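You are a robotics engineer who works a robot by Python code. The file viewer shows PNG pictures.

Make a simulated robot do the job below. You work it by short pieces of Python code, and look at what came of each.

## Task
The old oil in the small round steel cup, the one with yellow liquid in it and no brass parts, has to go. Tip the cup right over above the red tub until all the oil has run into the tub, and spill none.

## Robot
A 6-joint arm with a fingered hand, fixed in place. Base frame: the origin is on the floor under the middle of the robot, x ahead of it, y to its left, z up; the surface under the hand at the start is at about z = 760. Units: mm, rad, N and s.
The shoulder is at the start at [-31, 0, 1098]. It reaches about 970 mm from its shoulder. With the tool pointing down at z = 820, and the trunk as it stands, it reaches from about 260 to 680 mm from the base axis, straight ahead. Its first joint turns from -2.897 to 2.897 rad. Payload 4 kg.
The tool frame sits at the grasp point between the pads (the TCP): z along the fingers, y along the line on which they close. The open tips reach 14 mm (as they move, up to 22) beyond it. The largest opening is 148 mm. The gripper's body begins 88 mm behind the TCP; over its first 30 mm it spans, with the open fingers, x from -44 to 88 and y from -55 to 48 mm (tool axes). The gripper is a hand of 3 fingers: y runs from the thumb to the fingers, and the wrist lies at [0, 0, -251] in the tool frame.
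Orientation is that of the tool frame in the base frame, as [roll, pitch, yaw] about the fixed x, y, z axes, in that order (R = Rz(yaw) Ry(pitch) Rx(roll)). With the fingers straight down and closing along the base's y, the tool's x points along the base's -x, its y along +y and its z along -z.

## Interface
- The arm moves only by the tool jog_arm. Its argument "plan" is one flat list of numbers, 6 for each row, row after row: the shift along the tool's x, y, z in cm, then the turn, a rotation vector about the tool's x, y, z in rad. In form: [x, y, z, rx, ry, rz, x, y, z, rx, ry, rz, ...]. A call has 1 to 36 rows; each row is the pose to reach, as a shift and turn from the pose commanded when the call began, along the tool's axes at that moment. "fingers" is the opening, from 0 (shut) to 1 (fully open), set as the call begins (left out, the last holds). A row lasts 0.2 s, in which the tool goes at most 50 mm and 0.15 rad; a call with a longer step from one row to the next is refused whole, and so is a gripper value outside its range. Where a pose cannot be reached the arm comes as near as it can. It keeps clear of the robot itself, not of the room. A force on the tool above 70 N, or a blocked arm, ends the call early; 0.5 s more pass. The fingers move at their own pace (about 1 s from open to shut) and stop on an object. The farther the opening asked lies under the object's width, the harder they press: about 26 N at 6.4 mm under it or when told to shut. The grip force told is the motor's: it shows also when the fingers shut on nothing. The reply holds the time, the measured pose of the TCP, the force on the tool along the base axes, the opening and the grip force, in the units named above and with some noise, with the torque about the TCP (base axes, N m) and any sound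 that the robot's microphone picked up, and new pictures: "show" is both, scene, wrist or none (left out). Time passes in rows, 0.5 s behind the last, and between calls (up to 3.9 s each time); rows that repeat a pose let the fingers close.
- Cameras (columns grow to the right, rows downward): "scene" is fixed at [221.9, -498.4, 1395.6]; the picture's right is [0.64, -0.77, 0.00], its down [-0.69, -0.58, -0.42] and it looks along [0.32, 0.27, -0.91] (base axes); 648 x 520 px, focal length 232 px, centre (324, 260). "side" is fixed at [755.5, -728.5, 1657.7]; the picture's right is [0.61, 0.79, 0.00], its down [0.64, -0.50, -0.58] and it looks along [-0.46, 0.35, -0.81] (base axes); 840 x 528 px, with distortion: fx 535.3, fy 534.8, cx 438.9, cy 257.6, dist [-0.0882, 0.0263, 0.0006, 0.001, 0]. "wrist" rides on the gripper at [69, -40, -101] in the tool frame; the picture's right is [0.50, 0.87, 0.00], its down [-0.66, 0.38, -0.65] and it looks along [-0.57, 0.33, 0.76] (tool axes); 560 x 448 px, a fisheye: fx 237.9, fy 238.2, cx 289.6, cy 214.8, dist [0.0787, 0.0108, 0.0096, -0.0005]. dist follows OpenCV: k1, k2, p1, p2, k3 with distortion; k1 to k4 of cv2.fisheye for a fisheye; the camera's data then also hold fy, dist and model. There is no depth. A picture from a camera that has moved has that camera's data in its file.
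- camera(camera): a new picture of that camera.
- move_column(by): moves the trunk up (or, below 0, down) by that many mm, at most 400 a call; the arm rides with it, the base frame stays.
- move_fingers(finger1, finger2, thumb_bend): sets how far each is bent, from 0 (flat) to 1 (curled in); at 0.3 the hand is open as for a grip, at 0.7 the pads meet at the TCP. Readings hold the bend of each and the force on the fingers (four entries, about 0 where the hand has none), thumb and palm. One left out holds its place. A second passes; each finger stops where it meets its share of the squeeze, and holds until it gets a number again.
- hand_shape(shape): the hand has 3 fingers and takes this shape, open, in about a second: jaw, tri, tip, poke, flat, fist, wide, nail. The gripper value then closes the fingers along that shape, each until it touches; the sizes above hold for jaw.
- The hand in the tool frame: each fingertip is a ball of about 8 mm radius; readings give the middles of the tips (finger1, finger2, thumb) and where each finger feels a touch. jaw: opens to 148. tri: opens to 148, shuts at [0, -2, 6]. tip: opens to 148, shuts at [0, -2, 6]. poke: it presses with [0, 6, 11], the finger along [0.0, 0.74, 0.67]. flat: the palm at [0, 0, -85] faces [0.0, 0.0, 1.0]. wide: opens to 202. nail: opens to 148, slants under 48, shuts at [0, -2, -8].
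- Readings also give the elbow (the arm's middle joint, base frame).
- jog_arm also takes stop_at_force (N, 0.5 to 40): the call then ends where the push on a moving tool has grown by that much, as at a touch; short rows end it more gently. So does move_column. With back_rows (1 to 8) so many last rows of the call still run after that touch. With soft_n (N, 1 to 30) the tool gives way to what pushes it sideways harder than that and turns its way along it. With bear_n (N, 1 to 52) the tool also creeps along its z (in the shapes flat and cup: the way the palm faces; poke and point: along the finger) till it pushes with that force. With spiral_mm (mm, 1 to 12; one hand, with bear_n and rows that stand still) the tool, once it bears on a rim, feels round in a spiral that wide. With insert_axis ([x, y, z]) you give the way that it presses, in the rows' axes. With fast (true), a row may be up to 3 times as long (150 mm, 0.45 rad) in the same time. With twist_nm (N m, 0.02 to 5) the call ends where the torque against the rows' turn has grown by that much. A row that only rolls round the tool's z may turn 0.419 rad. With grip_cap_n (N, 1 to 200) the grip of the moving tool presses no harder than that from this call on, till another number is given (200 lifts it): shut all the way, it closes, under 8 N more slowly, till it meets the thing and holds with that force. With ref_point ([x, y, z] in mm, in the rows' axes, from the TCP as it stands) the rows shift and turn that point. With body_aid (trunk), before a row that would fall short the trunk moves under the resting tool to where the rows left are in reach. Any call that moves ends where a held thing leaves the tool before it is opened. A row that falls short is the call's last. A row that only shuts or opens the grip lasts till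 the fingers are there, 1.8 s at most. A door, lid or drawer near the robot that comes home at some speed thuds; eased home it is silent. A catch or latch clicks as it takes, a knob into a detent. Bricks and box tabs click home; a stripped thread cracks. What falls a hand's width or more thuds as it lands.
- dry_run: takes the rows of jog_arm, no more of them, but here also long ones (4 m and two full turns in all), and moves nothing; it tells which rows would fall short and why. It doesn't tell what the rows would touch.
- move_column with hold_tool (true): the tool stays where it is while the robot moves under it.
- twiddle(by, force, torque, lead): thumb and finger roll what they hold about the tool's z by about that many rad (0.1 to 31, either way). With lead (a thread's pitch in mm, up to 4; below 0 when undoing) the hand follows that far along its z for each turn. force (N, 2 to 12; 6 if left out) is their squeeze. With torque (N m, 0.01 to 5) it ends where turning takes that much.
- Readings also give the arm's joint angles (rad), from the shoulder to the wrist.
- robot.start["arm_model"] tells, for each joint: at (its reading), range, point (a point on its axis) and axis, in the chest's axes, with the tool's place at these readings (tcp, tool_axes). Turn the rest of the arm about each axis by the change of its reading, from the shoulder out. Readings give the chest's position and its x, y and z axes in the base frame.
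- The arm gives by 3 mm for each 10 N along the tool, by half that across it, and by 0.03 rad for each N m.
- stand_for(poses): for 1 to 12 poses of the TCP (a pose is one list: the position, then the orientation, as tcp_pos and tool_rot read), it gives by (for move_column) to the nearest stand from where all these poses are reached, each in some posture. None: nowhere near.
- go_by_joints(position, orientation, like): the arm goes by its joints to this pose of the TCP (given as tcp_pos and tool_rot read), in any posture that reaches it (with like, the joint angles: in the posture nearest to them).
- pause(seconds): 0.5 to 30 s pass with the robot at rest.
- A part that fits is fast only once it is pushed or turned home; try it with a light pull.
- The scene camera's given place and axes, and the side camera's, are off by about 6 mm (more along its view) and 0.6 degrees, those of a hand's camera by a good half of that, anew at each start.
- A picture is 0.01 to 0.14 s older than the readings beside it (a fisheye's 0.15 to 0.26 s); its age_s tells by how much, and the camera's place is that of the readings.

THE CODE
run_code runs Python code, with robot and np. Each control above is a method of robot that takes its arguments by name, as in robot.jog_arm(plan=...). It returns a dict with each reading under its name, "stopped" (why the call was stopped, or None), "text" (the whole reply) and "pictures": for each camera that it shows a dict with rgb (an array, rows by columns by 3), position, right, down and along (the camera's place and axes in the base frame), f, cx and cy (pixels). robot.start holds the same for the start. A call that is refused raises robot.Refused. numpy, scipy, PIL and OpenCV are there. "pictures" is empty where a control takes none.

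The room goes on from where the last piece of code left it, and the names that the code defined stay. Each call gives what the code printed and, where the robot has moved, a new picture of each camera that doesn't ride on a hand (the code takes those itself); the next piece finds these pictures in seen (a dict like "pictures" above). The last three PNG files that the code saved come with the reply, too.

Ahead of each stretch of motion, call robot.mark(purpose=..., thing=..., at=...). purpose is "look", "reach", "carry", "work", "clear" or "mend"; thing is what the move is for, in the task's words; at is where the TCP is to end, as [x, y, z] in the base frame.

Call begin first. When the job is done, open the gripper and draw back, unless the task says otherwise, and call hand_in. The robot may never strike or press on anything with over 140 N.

Request:
begin()

```text
The code runs in /workdir/runs/start0.
t: 0.0
tcp_pos: [403.0, -263.7, 1105.9]
tool_rot: [-3.141, -0.001, -3.141]
force: [-0.1, 0.3, -0.2]
wrist_torque: [-0.01, -0.01, 0.01]
grip_width: 147.9
gripper_force: 0.0
shape: jaw
bend: [0.3, 0.3, 0.3]
finger forces: [0.0, 0.1, 0.0, 0.0, 0.0, 0.0]
fingertips: [[70.4, 40.9, 6.3], [-71.4, 40.4, 4.9], [0.3, -82.1, 6.7]]
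joint angles: [0.593, 0.234, 0.0, 1.545, 0.091, 1.237, -2.189]
elbow: [124.5, -71.1, 1435.7]
trunk travel left (down, up): [-250.0, 67.0]
chest position: [-60.6, -0.0, 1102.3]
chest axes: [[0.988, -0.0002, -0.1541], [0.0002, 1.0, 0.0], [0.1541, 0.0, 0.988]]
at 0 s; pictures: scene, side
```

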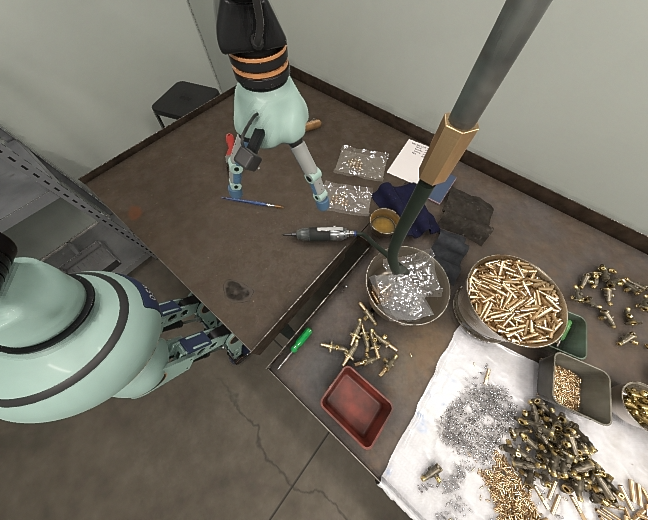

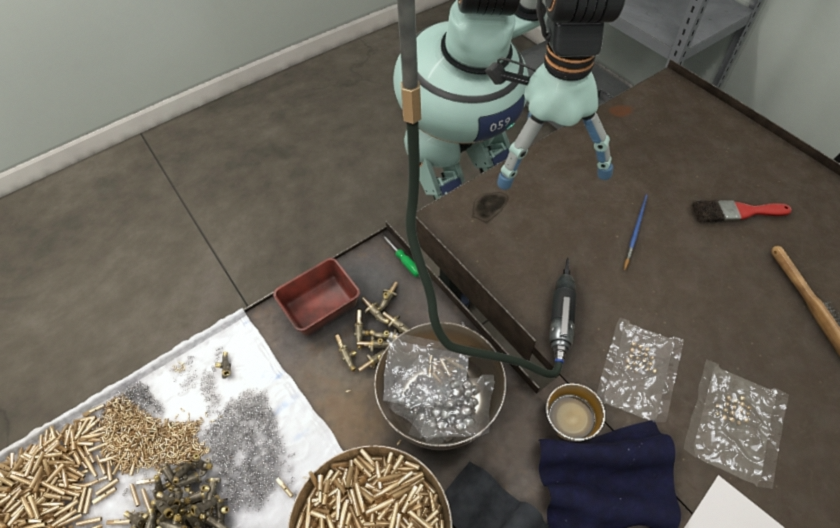

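```python
import numpy as np, cv2
from PIL import Image
print(robot.start.keys())
for k,v in robot.start.items():
    if k not in ('pictures','text'): print(k,v)
for n,p in robot.start['pictures'].items():
    print(n,{k:v for k,v in p.items() if k!='rgb'})
S=robot.start['pictures']
w=robot.camera(camera='wrist')
print(w.keys())
W=w['pictures']['wrist']
print({k:v for k,v in W.items() if k!='rgb'})
Image.fromarray(W['rgb']).resize((1120,896),Image.LANCZOS).save('w0.png')
Image.fromarray(S['scene']['rgb'][150:470,250:520]).resize((1080,1280),Image.LANCZOS).save('sc0.png')
Image.fromarray(S['side']['rgb'][220:528,250:700]).resize((1350,924),Image.LANCZOS).save('si0.png')
```

```text
dict_keys(['stopped', 'text', 't', 'tcp_pos', 'tool_rot', 'force', 'wrist_torque', 'grip_width', 'gripper_force', 'shape', 'bend', 'finger forces', 'fingertips', 'joint angles', 'elbow', 'trunk travel left (down, up)', 'chest position', 'chest axes', 'pictures', 'arm_model'])
stopped None
t 0.0
tcp_pos [403.0, -263.7, 1105.9]
tool_rot [-3.141, -0.001, -3.141]
force [-0.1, 0.3, -0.2]
wrist_torque [-0.01, -0.01, 0.01]
grip_width 147.9
gripper_force 0.0
shape jaw
bend [0.3, 0.3, 0.3]
finger forces [0.0, 0.1, 0.0, 0.0, 0.0, 0.0]
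fingertips [[70.4, 40.9, 6.3], [-71.4, 40.4, 4.9], [0.3, -82.1, 6.7]]
joint angles [0.593, 0.234, 0.0, 1.545, 0.091, 1.237, -2.189]
elbow [124.5, -71.1, 1435.7]
trunk travel left (down, up) [-250.0, 67.0]
chest position [-60.6, -0.0, 1102.3]
chest axes [[0.988, -0.0002, -0.1541], [0.0002, 1.0, 0.0], [0.1541, 0.0, 0.988]]
arm_model {'at': [0.59376, 0.23318, 0.0, 1.54409, 0.09163, 1.23674, -2.18899], 'range': [[-2.86234, 2.86234], [-1.46608, 2.05949], [0.0, 0.0], [0.03491, 2.56563], [-2.86234, 2.86234], [-2.00713, 2.00713], [-3.00197, 3.00197]], 'point': [[30.0, 0.0, -167.5], [30.0, 0.0, 0.0], [51.5, -14.5, 109.3], [132.3, -69.1, 355.5], [228.5, -134.0, 370.0], [419.2, -262.7, 321.9], [430.0, -262.7, 252.7]], 'axis': [[0.0, 0.0, -1.0], [0.5594, 0.8289, 0.0], [0.0, 0.0, 0.0], [0.5594, 0.8289, 0.0], [0.8113, -0.5476, -0.205], [0.5726, 0.8149, 0.0895], [0.1546, -0.0001, -0.988]], 'slides': [False, False, False, False, False, False, False], 'tcp': [457.9, -262.7, 74.2], 'tool_axes': [[-0.988, 0.0001, -0.1546], [0.0001, 1.0, -0.0001], [0.1546, -0.0001, -0.988]]}
scene {'position': array([ 221.9, -498.4, 1395.6]), 'right': array([ 0.6418, -0.7669,  0.    ]), 'down': array([-0.695 , -0.5817, -0.4227]), 'along': array([ 0.3241,  0.2713, -0.9063]), 'f': 231.5, 'cx': 324.0, 'cy': 260.0, 'age_s': 0.097}
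wrist {'position': array([ 335.3, -302.6, 1205.4]), 'right': array([-0.5   ,  0.8661, -0.0017]), 'down': array([0.6539, 0.3788, 0.6549]), 'along': array([ 0.5678,  0.3263, -0.7557]), 'f': 237.9, 'cx': 289.6, 'cy': 214.8, 'fy': 238.2, 'dist': array([ 0.0787,  0.0108,  0.0096, -0.0005]), 'model': 'fisheye', 'age_s': 0.185}
side {'position': array([ 755.5, -728.5, 1657.7]), 'right': array([0.6114, 0.7914, 0.    ]), 'down': array([ 0.6447, -0.4981, -0.5799]), 'along': array([-0.4589,  0.3545, -0.8147]), 'f': 535.3, 'cx': 438.9, 'cy': 257.6, 'fy': 534.8, 'dist': array([-0.0882,  0.0263,  0.0006,  0.001 ,  0.    ]), 'model': 'radial', 'age_s': 0.097}
dict_keys(['stopped', 'text', 'taken', 'pictures'])
{'position': array([ 335.3, -302.6, 1205.4]), 'right': array([-0.5   ,  0.8661, -0.0017]), 'down': array([0.6539, 0.3788, 0.6549]), 'along': array([ 0.5678,  0.3263, -0.7557]), 'f': 237.9, 'cx': 289.6, 'cy': 214.8, 'fy': 238.2, 'dist': array([ 0.0787,  0.0108,  0.0096, -0.0005]), 'model': 'fisheye', 'age_s': 0.185}
at 0 s; pictures: w0.png, sc0.png, si0.png
```

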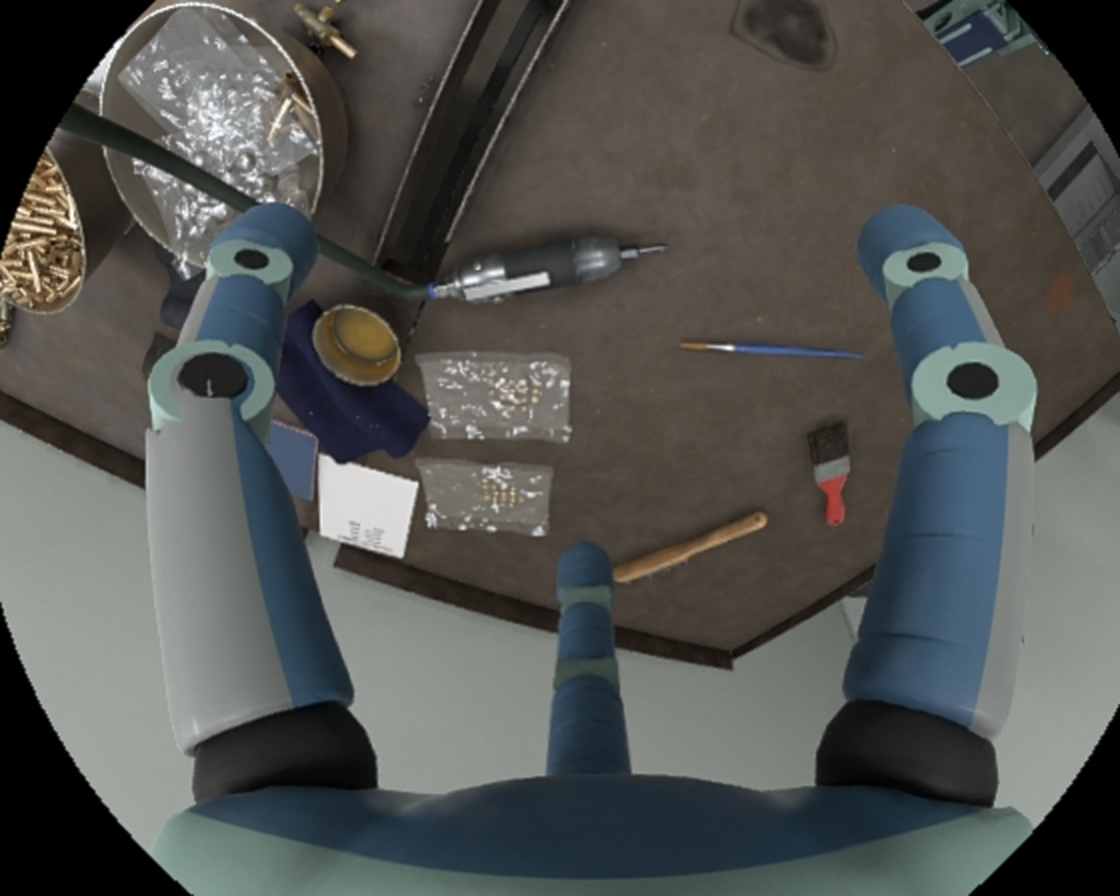

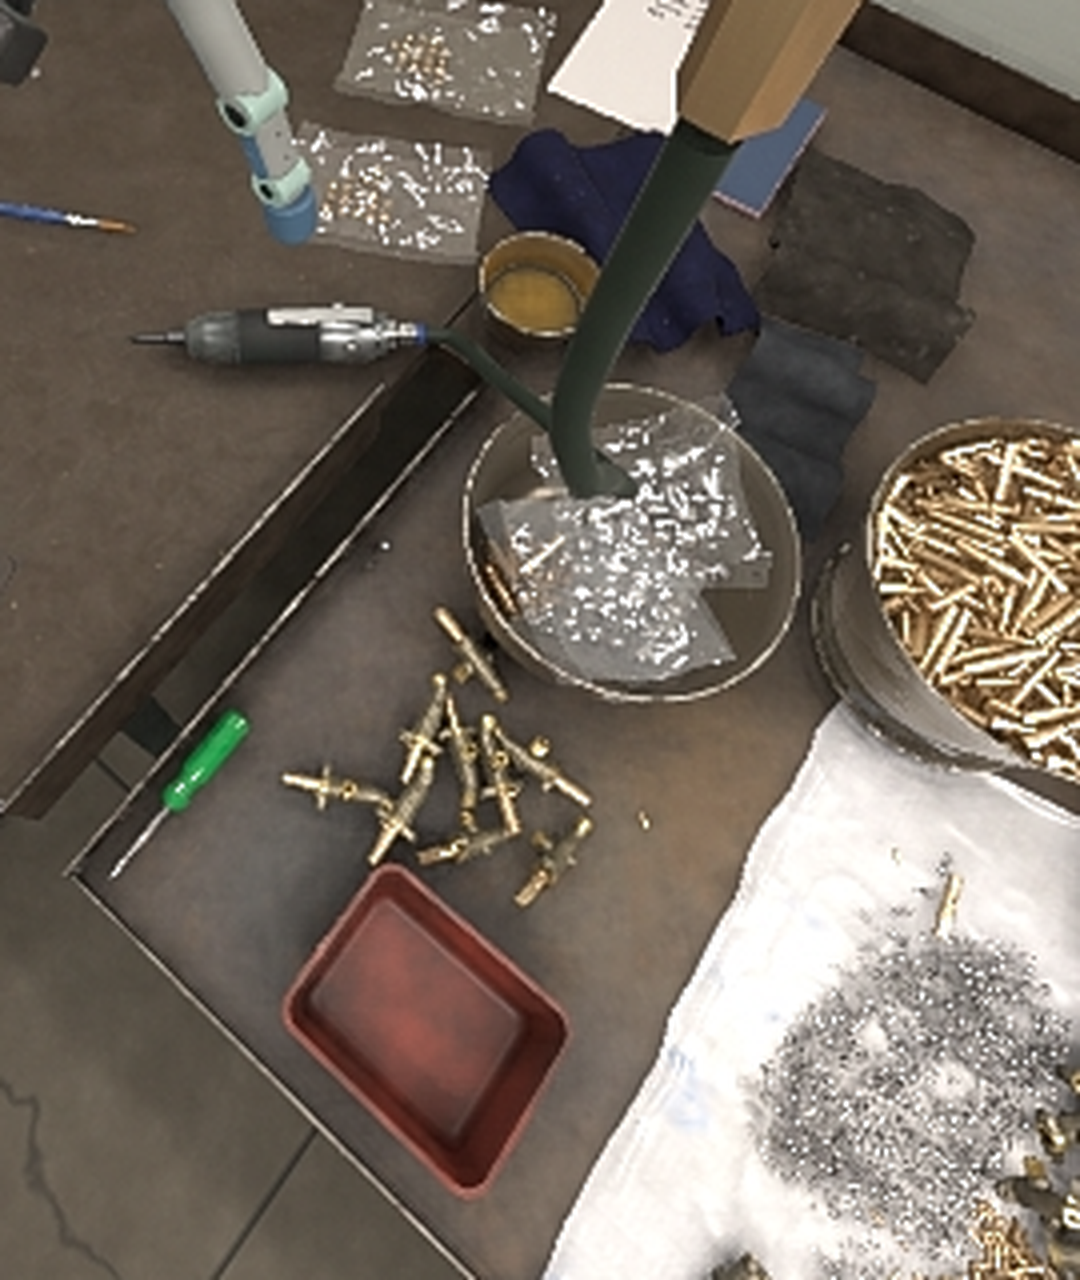

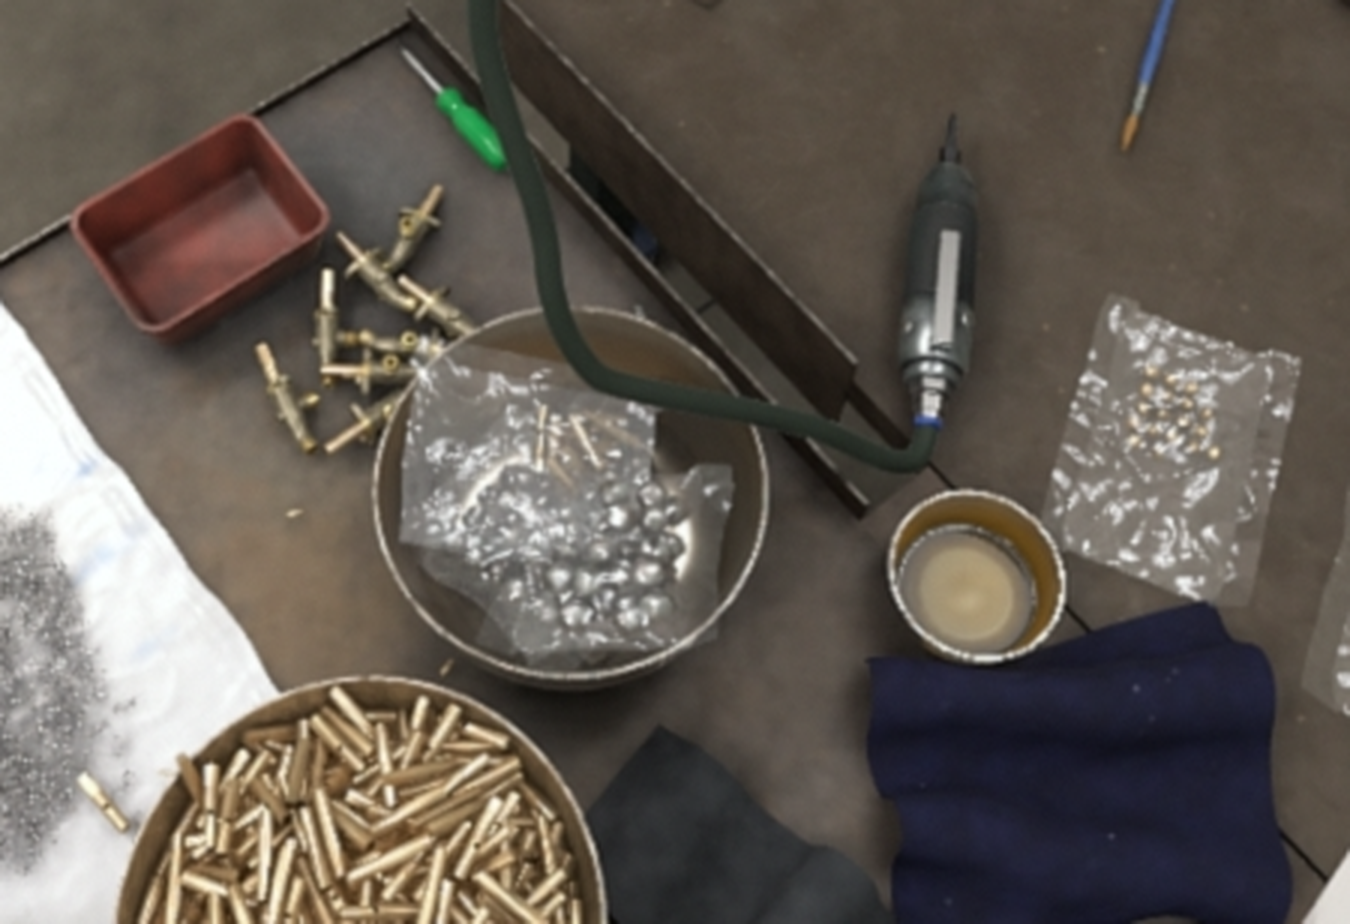

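```python
from scipy.spatial.transform import Rotation as Rot
from scipy.optimize import least_squares
def camR(c): return np.array([c['right'],c['down'],c['along']])
def proj(c,P):
    P=np.atleast_2d(np.array(P,float)); q=(P-c['position'])@camR(c).T
    x=q[:,0]/q[:,2]; y=q[:,1]/q[:,2]; m=c.get('model')
    if m=='fisheye':
        rr=np.hypot(q[:,0],q[:,1]); th=np.arctan2(rr,q[:,2]); k=c['dist']
        td=th*(1+k[0]*th**2+k[1]*th**4+k[2]*th**6+k[3]*th**8)
        x=td*q[:,0]/np.maximum(rr,1e-9); y=td*q[:,1]/np.maximum(rr,1e-9)
    elif m=='radial':
        k1,k2,p1,p2,k3=c['dist']; r2=x*x+y*y; s=1+k1*r2+k2*r2*r2+k3*r2**3
        x,y=x*s+2*p1*x*y+p2*(r2+2*x*x), y*s+p1*(r2+2*y*y)+2*p2*x*y
    return np.c_[c['f']*x+c['cx'], c.get('fy',c['f'])*y+c['cy']]
def ray(c,uv):
    u,v=uv; x=(u-c['cx'])/c['f']; y=(v-c['cy'])/c.get('fy',c['f']); m=c.get('model')
    if m=='fisheye':
        td=np.hypot(x,y); k=c['dist']; th=td
        for i in range(50):
            f=th*(1+k[0]*th**2+k[1]*th**4+k[2]*th**6+k[3]*th**8)-td
            th-=f/(1+3*k[0]*th**2+5*k[1]*th**4+7*k[2]*th**6+9*k[3]*th**8)
        d=np.array([np.sin(th)*x/td,np.sin(th)*y/td,np.cos(th)])
    elif m=='radial':
        K=np.array([[c['f'],0,c['cx']],[0,c['fy'],c['cy']],[0,0,1]])
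        p=cv2.undistortPoints(np.array([[[u,v]]],float),K,np.array(c['dist']))[0,0]; d=np.array([p[0],p[1],1])
    else: d=np.array([x,y,1])
    d=camR(c).T@d; return d/np.linalg.norm(d)
def atz(c,uv,z):
    d=ray(c,uv); return c['position']+d*(z-c['position'][2])/d[2]
def tri(*obs):
    A=np.zeros((3,3));b=np.zeros(3)
    for c,uv in obs:
        d=ray(c,uv);M=np.eye(3)-np.outer(d,d);A+=M;b+=M@c['position']
    P=np.linalg.solve(A,b)
    return P.round(1),[ (proj(c,P)[0]-uv).round(1) for c,uv in obs]
def avg(name,n=6):
    ims=[robot.camera(camera=name)['pictures'][name] for i in range(n)]
    c=dict(ims[-1]); c['rgb']=np.mean([i['rgb'] for i in ims],0).round().astype(np.uint8); return c
SC=avg('scene');SI=avg('side');W0=avg('wrist')
def crop(c,x0,y0,x1,y1,s,name=None,pts=None,grid=10,gain=1):
    im=np.array(Image.fromarray(c['rgb'][y0:y1,x0:x1]).resize(((x1-x0)*s,(y1-y0)*s),Image.BICUBIC))
    if gain!=1: im=(255*(im/255.)**(1/gain)).astype(np.uint8)
    im=np.ascontiguousarray(im)
    if grid:
        for x in range((x0//grid+1)*grid,x1,grid):
            X=int((x-x0+.5)*s); cv2.line(im,(X,0),(X,8),(255,255,0),1); cv2.putText(im,str(x),(X-12,20),0,.35,(255,255,0),1)
        for y in range((y0//grid+1)*grid,y1,grid):
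            Y=int((y-y0+.5)*s); cv2.line(im,(0,Y),(8,Y),(255,255,0),1); cv2.putText(im,str(y),(10,Y+4),0,.35,(255,255,0),1)
    if pts is not None:
        for P,col in pts:
            for u,v in proj(c,P):
                cv2.circle(im,(int(round((u-x0+.5)*s)),int(round((v-y0+.5)*s))),2,col,-1)
    if name: Image.fromarray(im).save(name)
    return im
crop(SC,345,190,425,270,12,'a.png',gain=1.3)
crop(SI,525,350,625,450,10,'b.png',gain=1.3)
crop(W0,140,125,230,215,11,'c.png',gain=1.3)
```

```text
at 0 s; pictures: a.png, b.png, c.png
```

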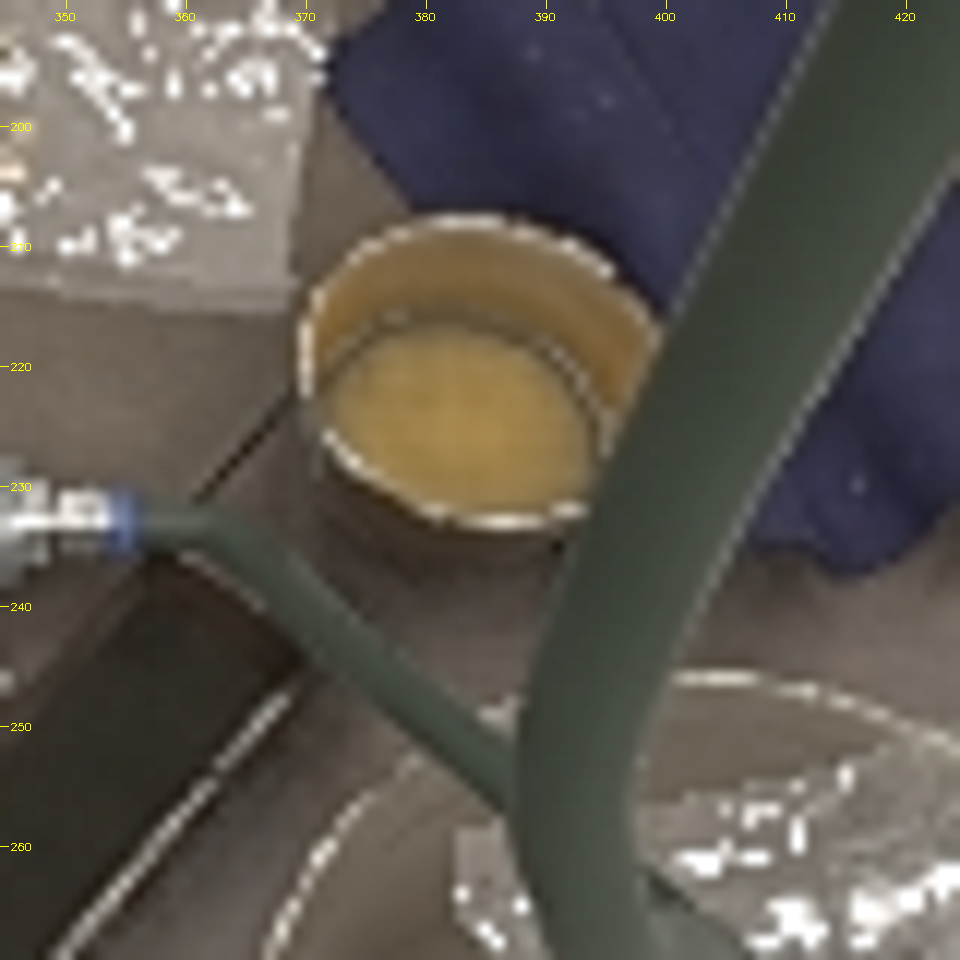

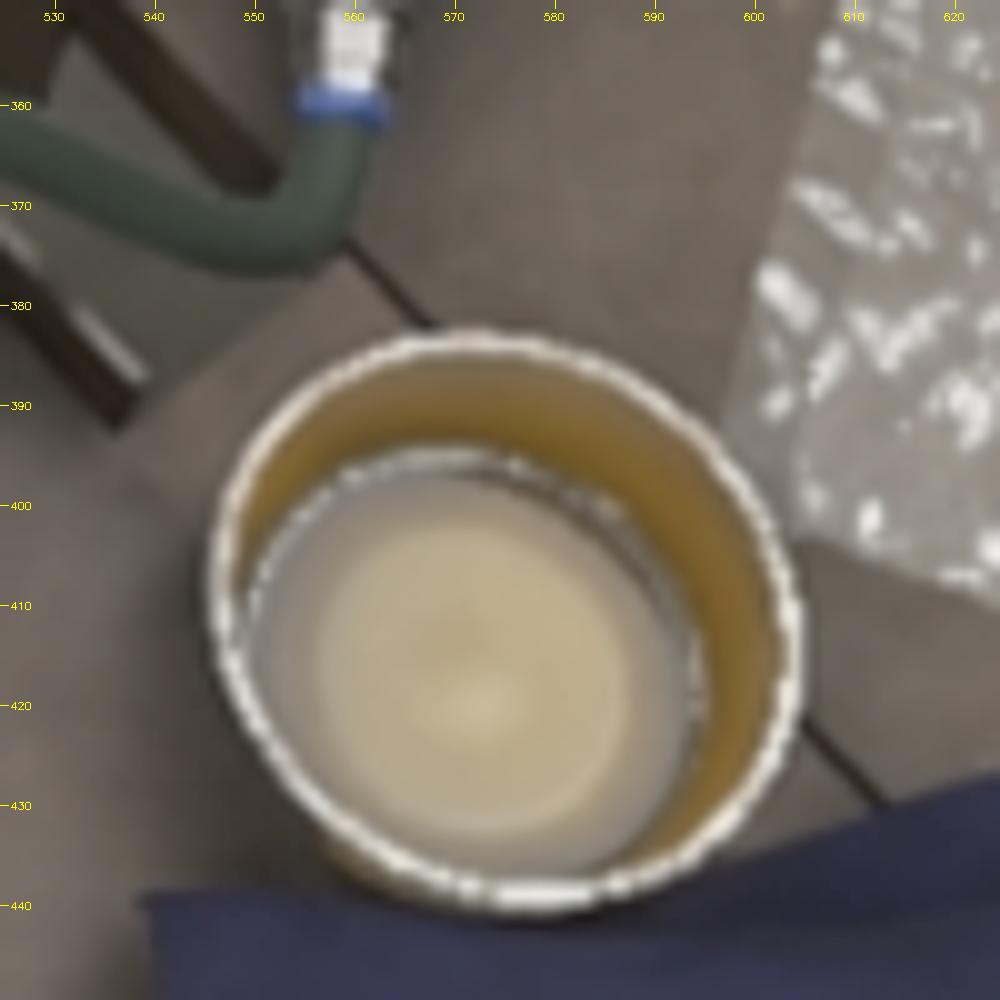

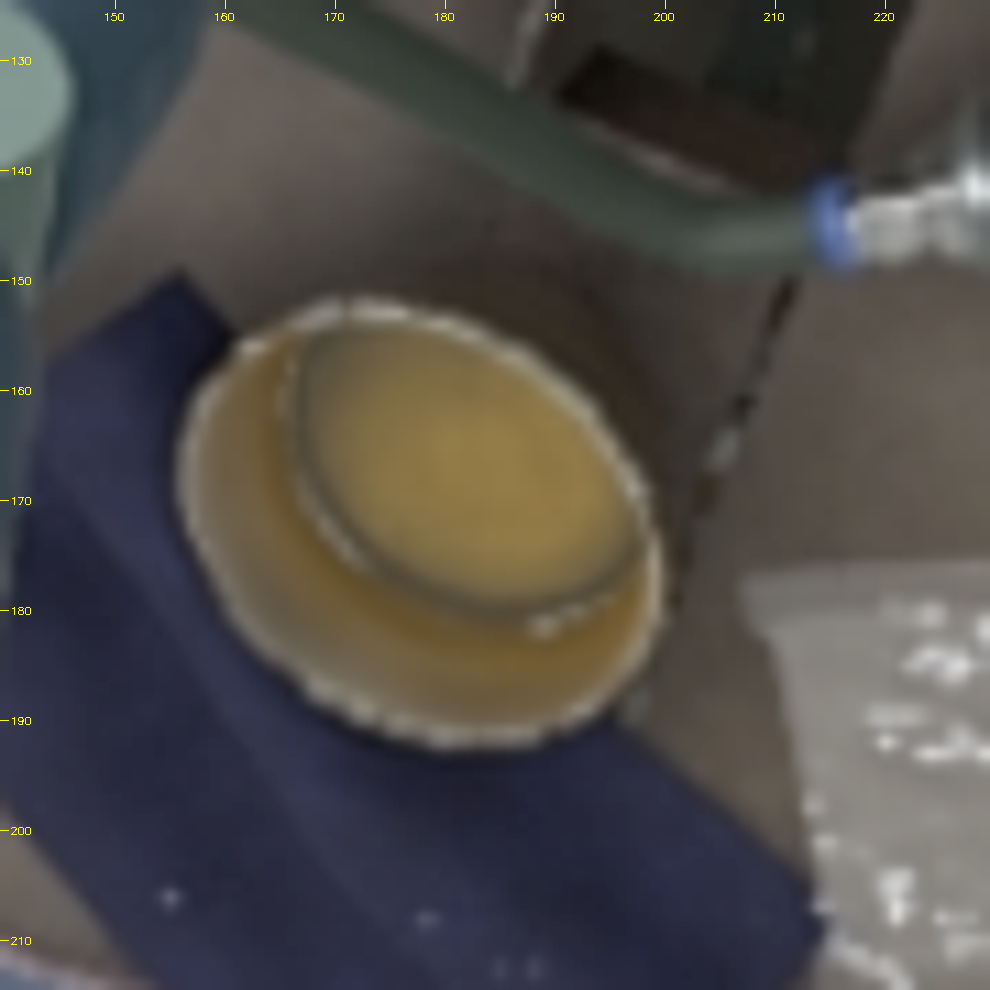

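```python
def px(pts,x0,y0,s): return np.array([[x/s+x0-.5,y/s+y0-.5] for x,y in pts])
rimSC=px([(305,350),(320,295),(370,248),(420,225),(470,219),(540,232),(605,268),(655,330),(575,513),(505,521),(440,513),(355,463),(327,437)],345,190,12)
rimSI=px([(218,580),(235,495),(290,410),(380,355),(470,340),(570,360),(660,405),(750,500),(790,610),(790,700),(720,825),(620,883),(540,895),(400,860),(290,775),(235,665)],525,350,10)
rimW=px([(185,470),(205,395),(250,348),(320,315),(380,309),(450,324),(520,357),(590,410),(640,495),(657,570),(640,655),(580,717),(520,738),(450,738),(370,715),(320,690),(230,610)],140,125,11)
def circ(c,r,n=360):
    a=np.linspace(0,2*np.pi,n,endpoint=False); return np.array(c)+r*np.c_[np.cos(a),np.sin(a),0*a]
def fitc(obs,x0):
    def res(x):
        o=[]
        for c,pts in obs:
            for p in pts:
                P=atz(c,p,x[2]); o.append((np.hypot(*(P[:2]-x[:2]))-x[3]))
        return o
    r=least_squares(res,x0); return r.x.round(1),np.std(r.fun).round(2)
x0=[600,-400,810,45]
print(fitc([(SC,rimSC),(SI,rimSI),(W0,rimW)],x0))
print(fitc([(SC,rimSC),(SI,rimSI)],x0))
print(fitc([(SI,rimSI),(W0,rimW)],x0))
print(fitc([(SC,rimSC),(W0,rimW)],x0))
print('blue',tri((SC,(354.3,232.7)),(SI,(558.6,359.7)),(W0,(215.2,144.5))))
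print('clothcorner',tri((SI,(538,439.3)),(W0,(155.7,148.6))))
crop(SC,210,90,400,320,5,'a.png',gain=1.2,grid=20)
crop(SI,460,170,840,500,3,'b.png',gain=1.2,grid=20)
crop(W0,180,0,460,310,4,'c.png',gain=1.2,grid=20)
```

```text
(array([ 652.2, -378.2,  810.6,   46.4]), np.float64(4.31))
(array([ 654.9, -373.7,  807.2,   46.2]), np.float64(3.08))
(array([ 652.2, -377.6,  810.8,   46.7]), np.float64(5.0))
(array([ 643. , -381.6,  820.4,   45.2]), np.float64(1.35))
blue (array([ 567.4, -329. ,  793.9]), [array([-0.1, -0.4]), array([-4.9,  0.9]), array([2. , 3.3])])
clothcorner (array([ 644.6, -446.4,  776.7]), [array([-4.3,  0.2]), array([1.6, 2.9])])
at 0 s; pictures: a.png, b.png, c.png
```

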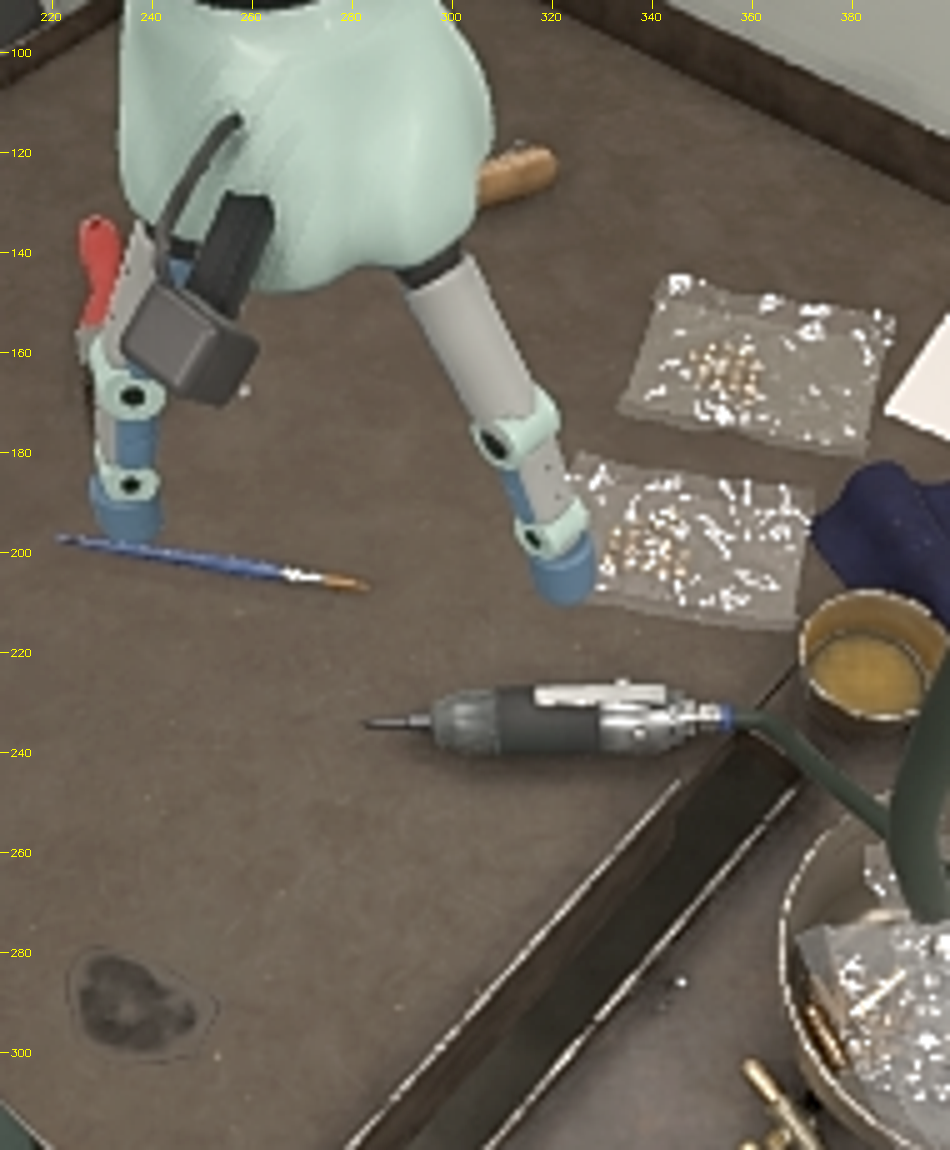

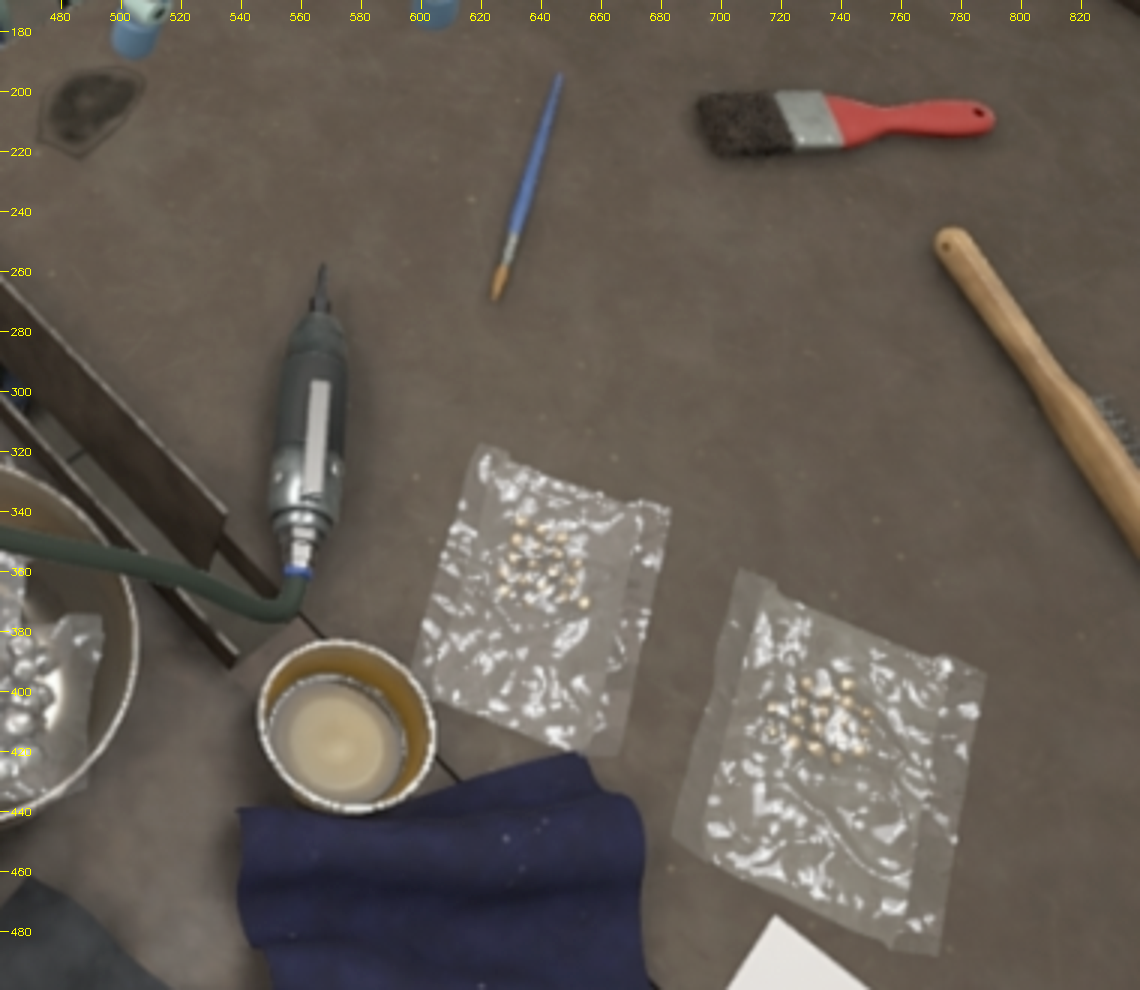

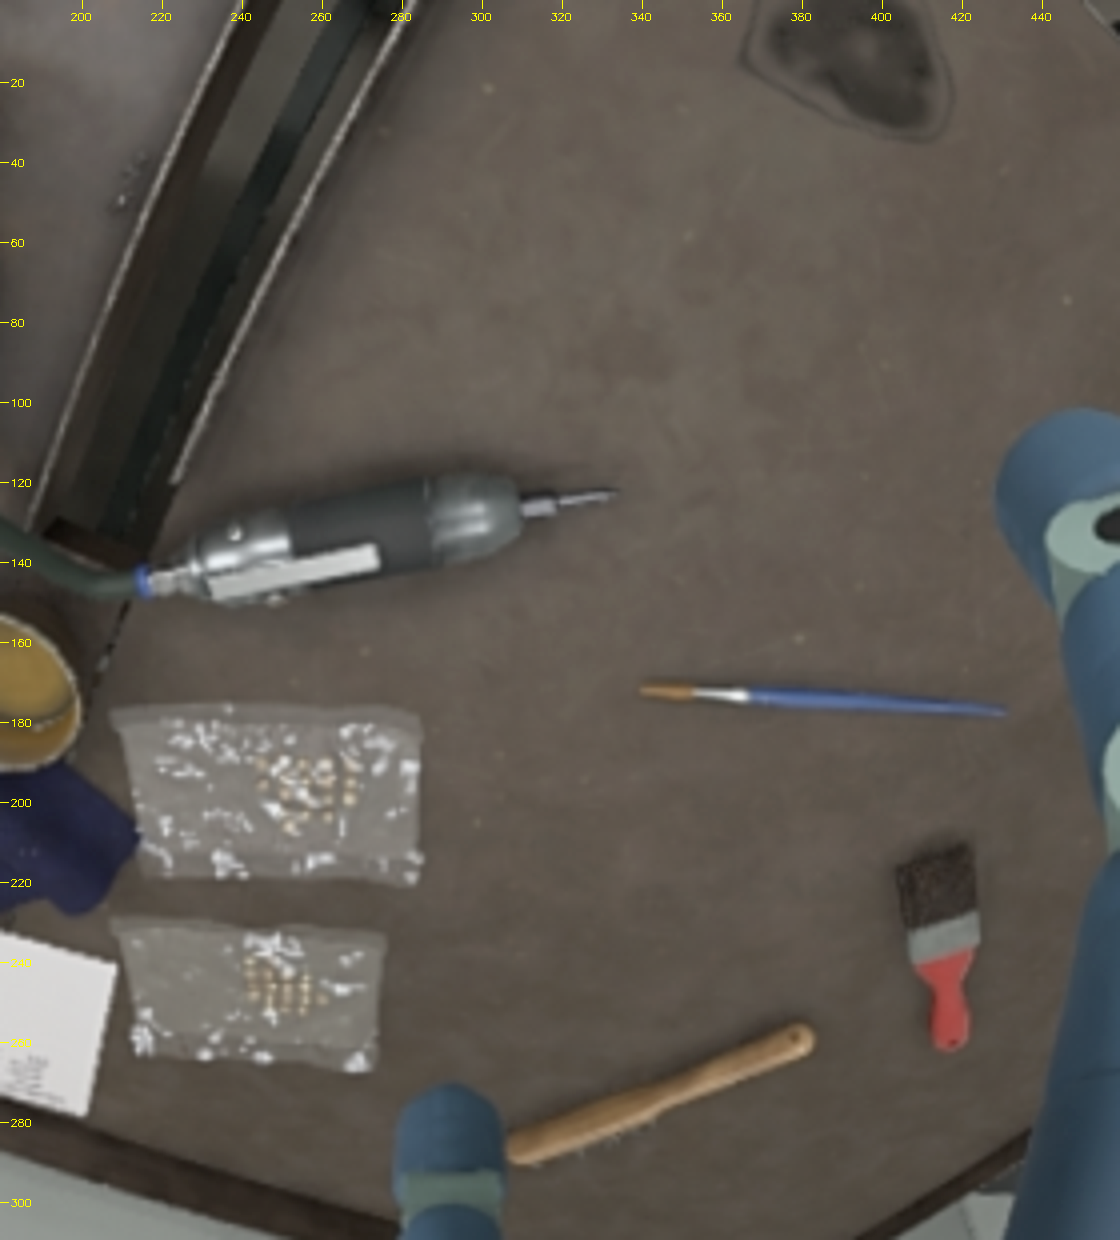

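```python
def pose(r): return np.array(r['tcp_pos'],float), Rot.from_euler('xyz',r['tool_rot']).as_matrix()
p0,R0=pose(robot.start)
tips=p0+np.array(robot.start['fingertips'])@R0.T
print(tips)
crop(SI,470,20,650,210,6,'a.png',pts=[(tips,(255,0,0))],grid=20)
crop(SI,260,210,440,390,6,'b.png',grid=20,gain=1.2)
crop(SC,260,300,420,460,7,'c.png',grid=20,gain=1.2)
print(proj(SC,tips),proj(W0,tips))
```

```text
[[ 332.56948601 -222.84547462 1099.64616473]
 [ 474.37108634 -223.26060567 1100.90466013]
 [ 402.74200806 -345.80412368 1099.24896136]]
[[238.27106015 191.49652902]
 [297.23550421 144.7028415 ]
 [323.39619401 203.98761299]] [[431.33686809 132.74455649]
 [288.78565687 281.5461903 ]
 [147.49068541 131.01516021]]
at 0 s; pictures: a.png, b.png, c.png
```

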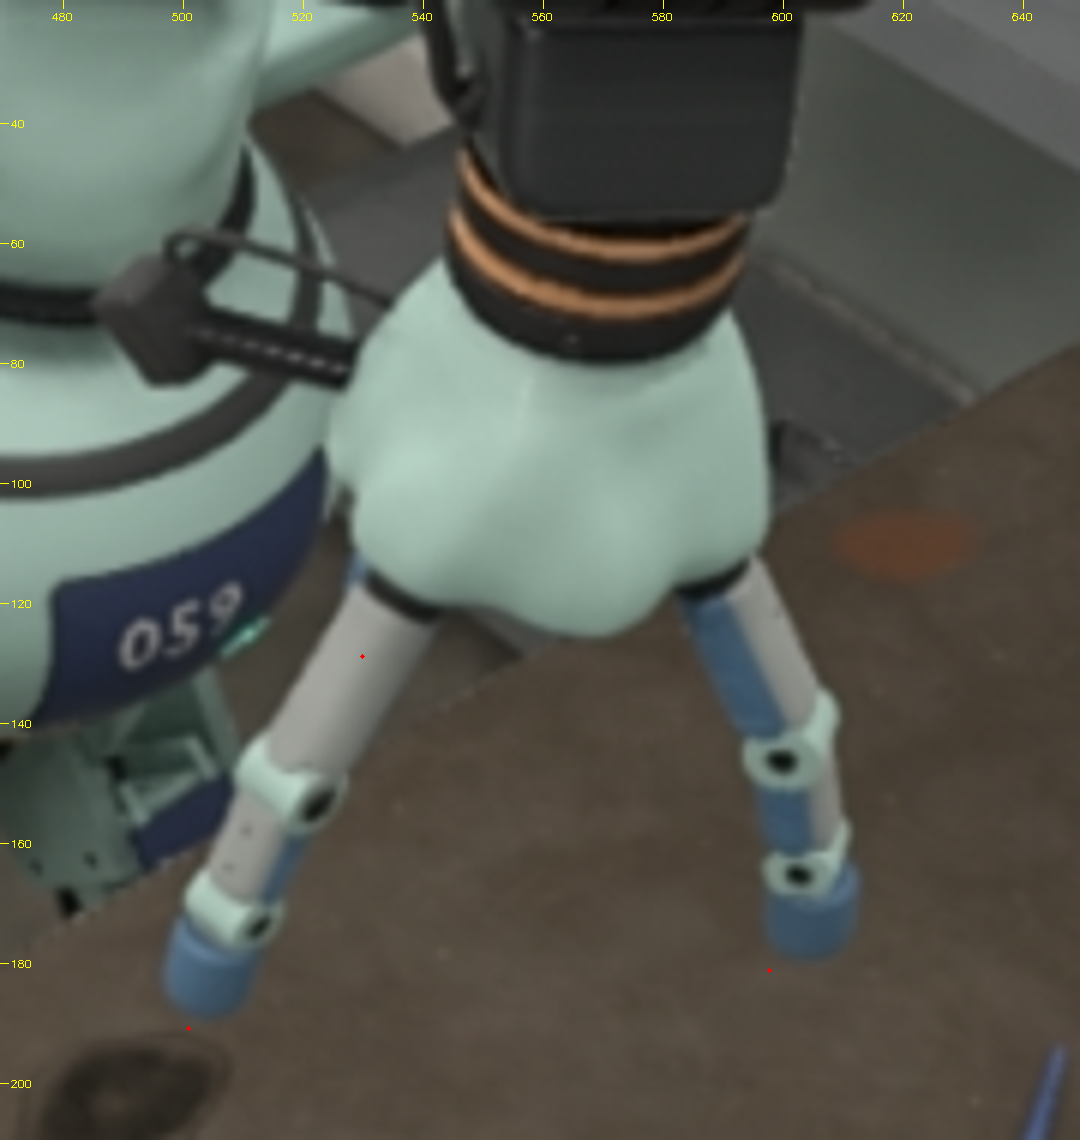

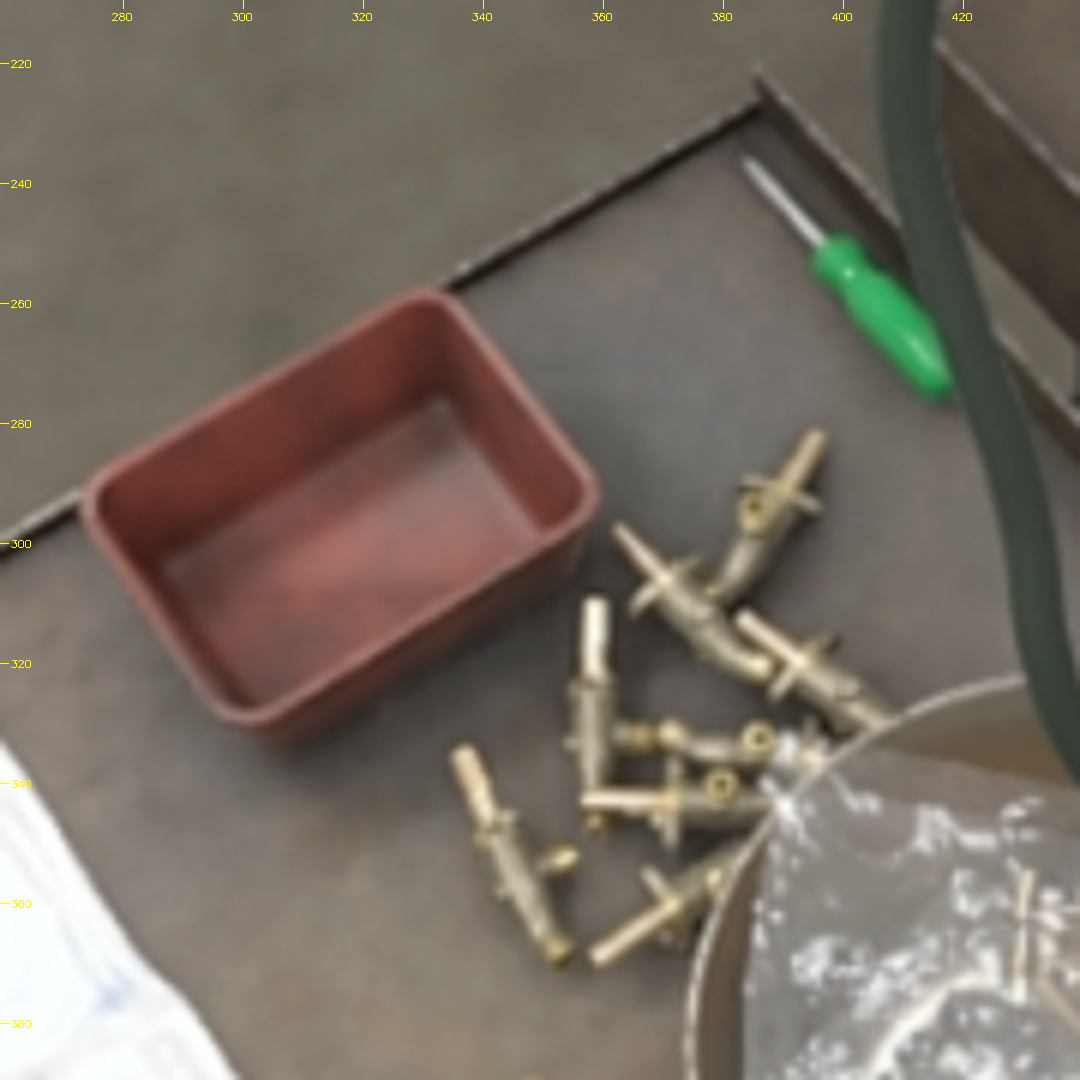

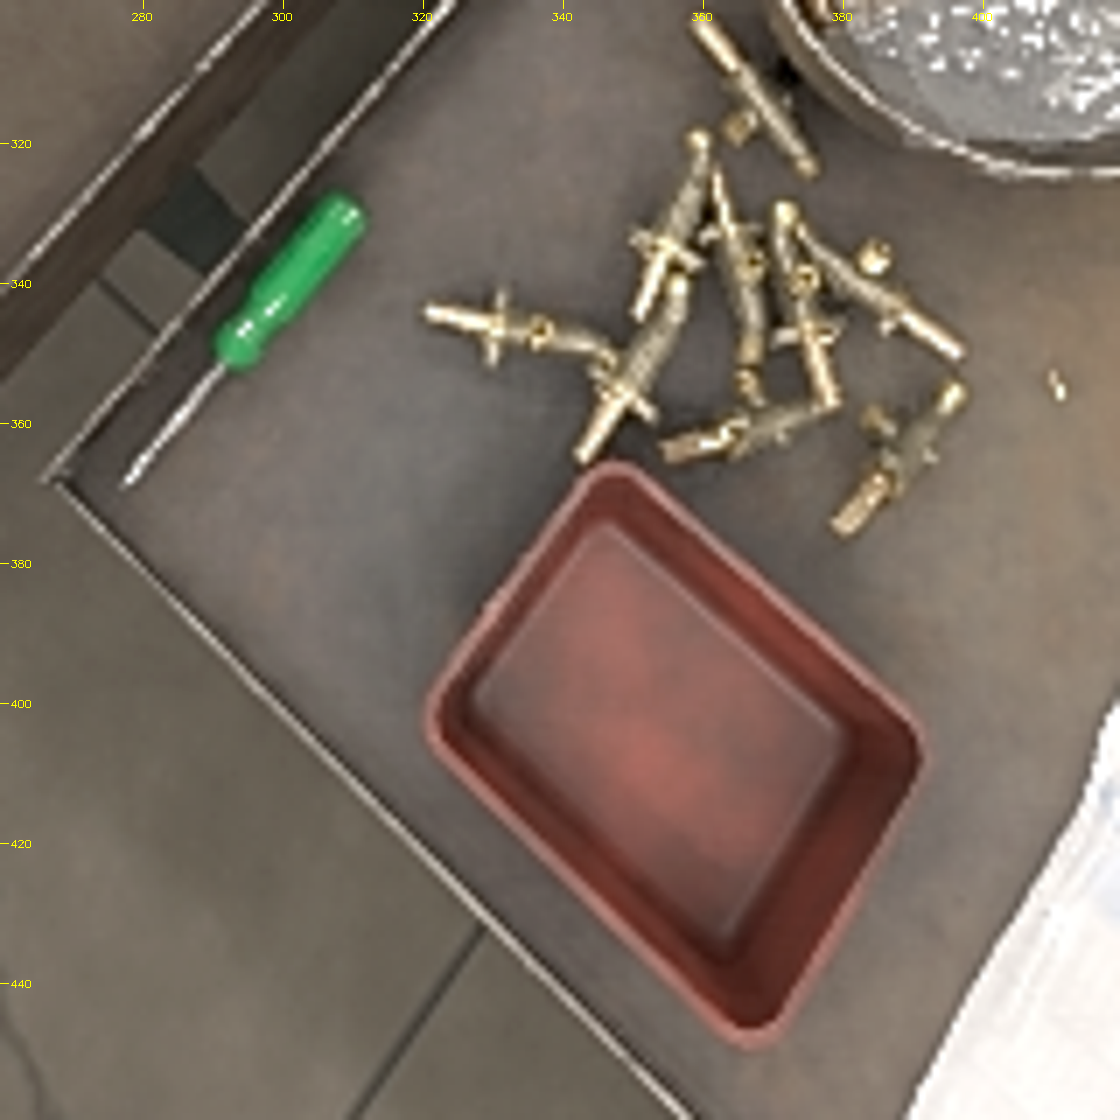

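```python
a=lambda x,y:px([(x,y)],210,90,5)[0]; b=lambda x,y:px([(x,y)],460,170,3)[0]; c_=lambda x,y:px([(x,y)],180,0,4)[0]
a2=lambda x,y:px([(x,y)],260,300,7)[0]; b2=lambda x,y:px([(x,y)],260,210,6)[0]
LM={
'brushtip':{0:a(368,588),1:b(495,300),2:c_(640,690)},
'brushend':{0:a(55,538),1:b(560,73),2:c_(1006,712)},
'grindtip':{0:a(364,724),1:b(323,263),2:c_(619,494)},
'blue':{0:(354.3,232.7),1:(558.6,359.7),2:(215.2,144.5)},
'paper':{0:a(886,411),1:b(776,914),2:c_(116,965)},
'redhole':{0:a(97,223),1:b(979,112),2:c_(952,1043)},
'speck':{1:b(471,199),2:c_(799,638)},
'speck2':{0:a(399,1007),2:c_(488,88)},
'bag1':{0:a(618,410),1:b(740,570),2:c_(386,936)},
'bag2':{0:a(866,457),1:b(672,838),2:c_(112,918)},
'wirehole':{1:b(946,246),2:c_(796,1038)},
'cloth':{1:(538,439.3),2:(155.7,148.6)},
'sdtip':{0:a2(124,488),1:b2(742,155)},
'sdneck':{0:a2(224,364),1:b2(823,243)},
'corner':{0:a2(45,480),1:b2(757,73)},
'br1':{0:a2(427,312),1:b2(819,432)},
'br2':{0:a2(581,460),1:b2(618,526)},
'br3':{0:a2(961,355),1:b2(595,962)},
'br4':{0:a2(840,530),1:b2(462,748)},
'br5':{0:a2(665,453),1:b2(595,599)},
'br6':{0:a2(833,406),1:b2(584,798)},
'br7':{0:a2(540,333),1:b2(753,508)},
'br8':{0:a2(804,277),1:b2(721,785)},
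'br9':{0:a2(752,265),1:b2(758,739)},
}
cams0=[SC,SI,W0]
def adj(c,x):
    d=dict(c); Rm=Rot.from_rotvec(x[3:6]).as_matrix(); d['position']=c['position']+x[:3]
    for k in ('right','down','along'): d[k]=Rm@c[k]
    return d
names=list(LM)
P0=np.array([tri(*[(cams0[i],np.array(uv)) for i,uv in LM[n].items()])[0] for n in names])
tipobs=[(0,0,a(127,510)),(0,2,a(563,572)),(1,2,(504.3,183)),(1,1,(604,173)),(2,1,(291,283))]
def res(x):
    cs=[adj(cams0[i],x[6*i:6*i+6]) for i in range(3)]
    o=[]
    for i,(sp,sr) in enumerate([(5,.008),(5,.008),(3,.005)]):
        o+=list(x[6*i:6*i+3]/sp)+list(x[6*i+3:6*i+6]/sr)
    cu=x[18:22]; P=x[22:].reshape(-1,3)
    for n,p in zip(names,P):
        for i,uv in LM[n].items(): o+=list((proj(cs[i],p)[0]-uv)/.6)
    for i,pts in enumerate([rimSC,rimSI,rimW]):
        for p in pts:
            q=atz(cs[i],p,cu[2]); o.append((np.hypot(*(q[:2]-cu[:2]))-cu[3])/1.5)
    for i,j,uv in tipobs: o+=list((proj(cs[i],tips[j])[0]-uv)/2.5)
    # flat things lie at one height
    zs=[P[names.index(n)][2] for n in ('paper','speck','speck2','bag1','bag2')]
    o+=list((np.array(zs)-np.mean(zs))/2)
    o.append((np.mean(zs)-761)/6)
    return np.array(o)
r=least_squares(res,np.r_[np.zeros(18),650,-378,812,46,P0.ravel()],x_scale='jac',loss='soft_l1',f_scale=1.5)
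x=r.x; print(x[:18].reshape(3,6).round(4)); print('cup',x[18:22], 'rms',np.std(r.fun))
for n,p in zip(names,x[22:].reshape(-1,3)): print(n,p.round(1))
CS=[adj(cams0[i],x[6*i:6*i+6]) for i in range(3)]; xcal=x[:18].reshape(3,6)
for i,j,uv in tipobs: print(i,j,(proj(CS[i],tips[j])[0]-uv).round(1))
cov=np.linalg.inv(r.jac.T@r.jac); print(np.sqrt(np.diag(cov))[18:22])
```

```text
[[-2.4050e-01 -4.1053e+00  5.7369e+00 -9.0000e-04  6.0000e-03 -2.5000e-03]
 [ 5.3940e-01 -2.6414e+00 -5.3323e+00 -1.0000e-02  3.0000e-04  1.2000e-03]
 [ 4.1414e+00  6.1520e-01 -3.8407e+00  1.0000e-03 -3.0000e-04  5.0000e-04]]
cup [ 656.26374933 -383.24225598  803.2498344    46.65226126] rms 0.5318049970602986
brushtip [509.5 -80.3 764.6]
brushend [402.7 119.2 761.2]
grindtip [ 423.7 -161.   782.2]
blue [ 570.6 -333.1  784.5]
paper [ 872.9 -259.5  760.4]
redhole [625.2 332.3 771.7]
speck [440.3 -26.  763.4]
speck2 [ 308.6 -298.7  765. ]
bag1 [ 735.7 -113.9  768.8]
bag2 [ 810.9 -276.9  771.2]
wirehole [678.2 199.1 774.5]
cloth [ 648.4 -451.8  766.7]
sdtip [ 141.8 -414.7  767. ]
sdneck [ 194.4 -415.6  773.2]
corner [ 128.  -395.8  785.1]
br1 [ 255.  -460.1  771.9]
br2 [ 251.4 -533.7  783.2]
br3 [ 366.9 -618.5  773.6]
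br4 [ 290.3 -614.5  787.1]
br5 [ 271.5 -554.6  787.2]
br6 [ 322.3 -592.5  777.8]
br7 [ 274.3 -497.2  787.1]
br8 [ 349.2 -559.2  788.8]
br9 [ 341.7 -541.7  785.8]
0 0 [3.1 0.1]
0 2 [-0.3 -0.3]
1 2 [1.7 0.7]
1 1 [-0.5  0.6]
2 1 [-0.4 -0.2]
[2.83642551 2.20231931 3.40047058 0.39442329]
at 0 s; pictures: none, as the robot has not moved
```

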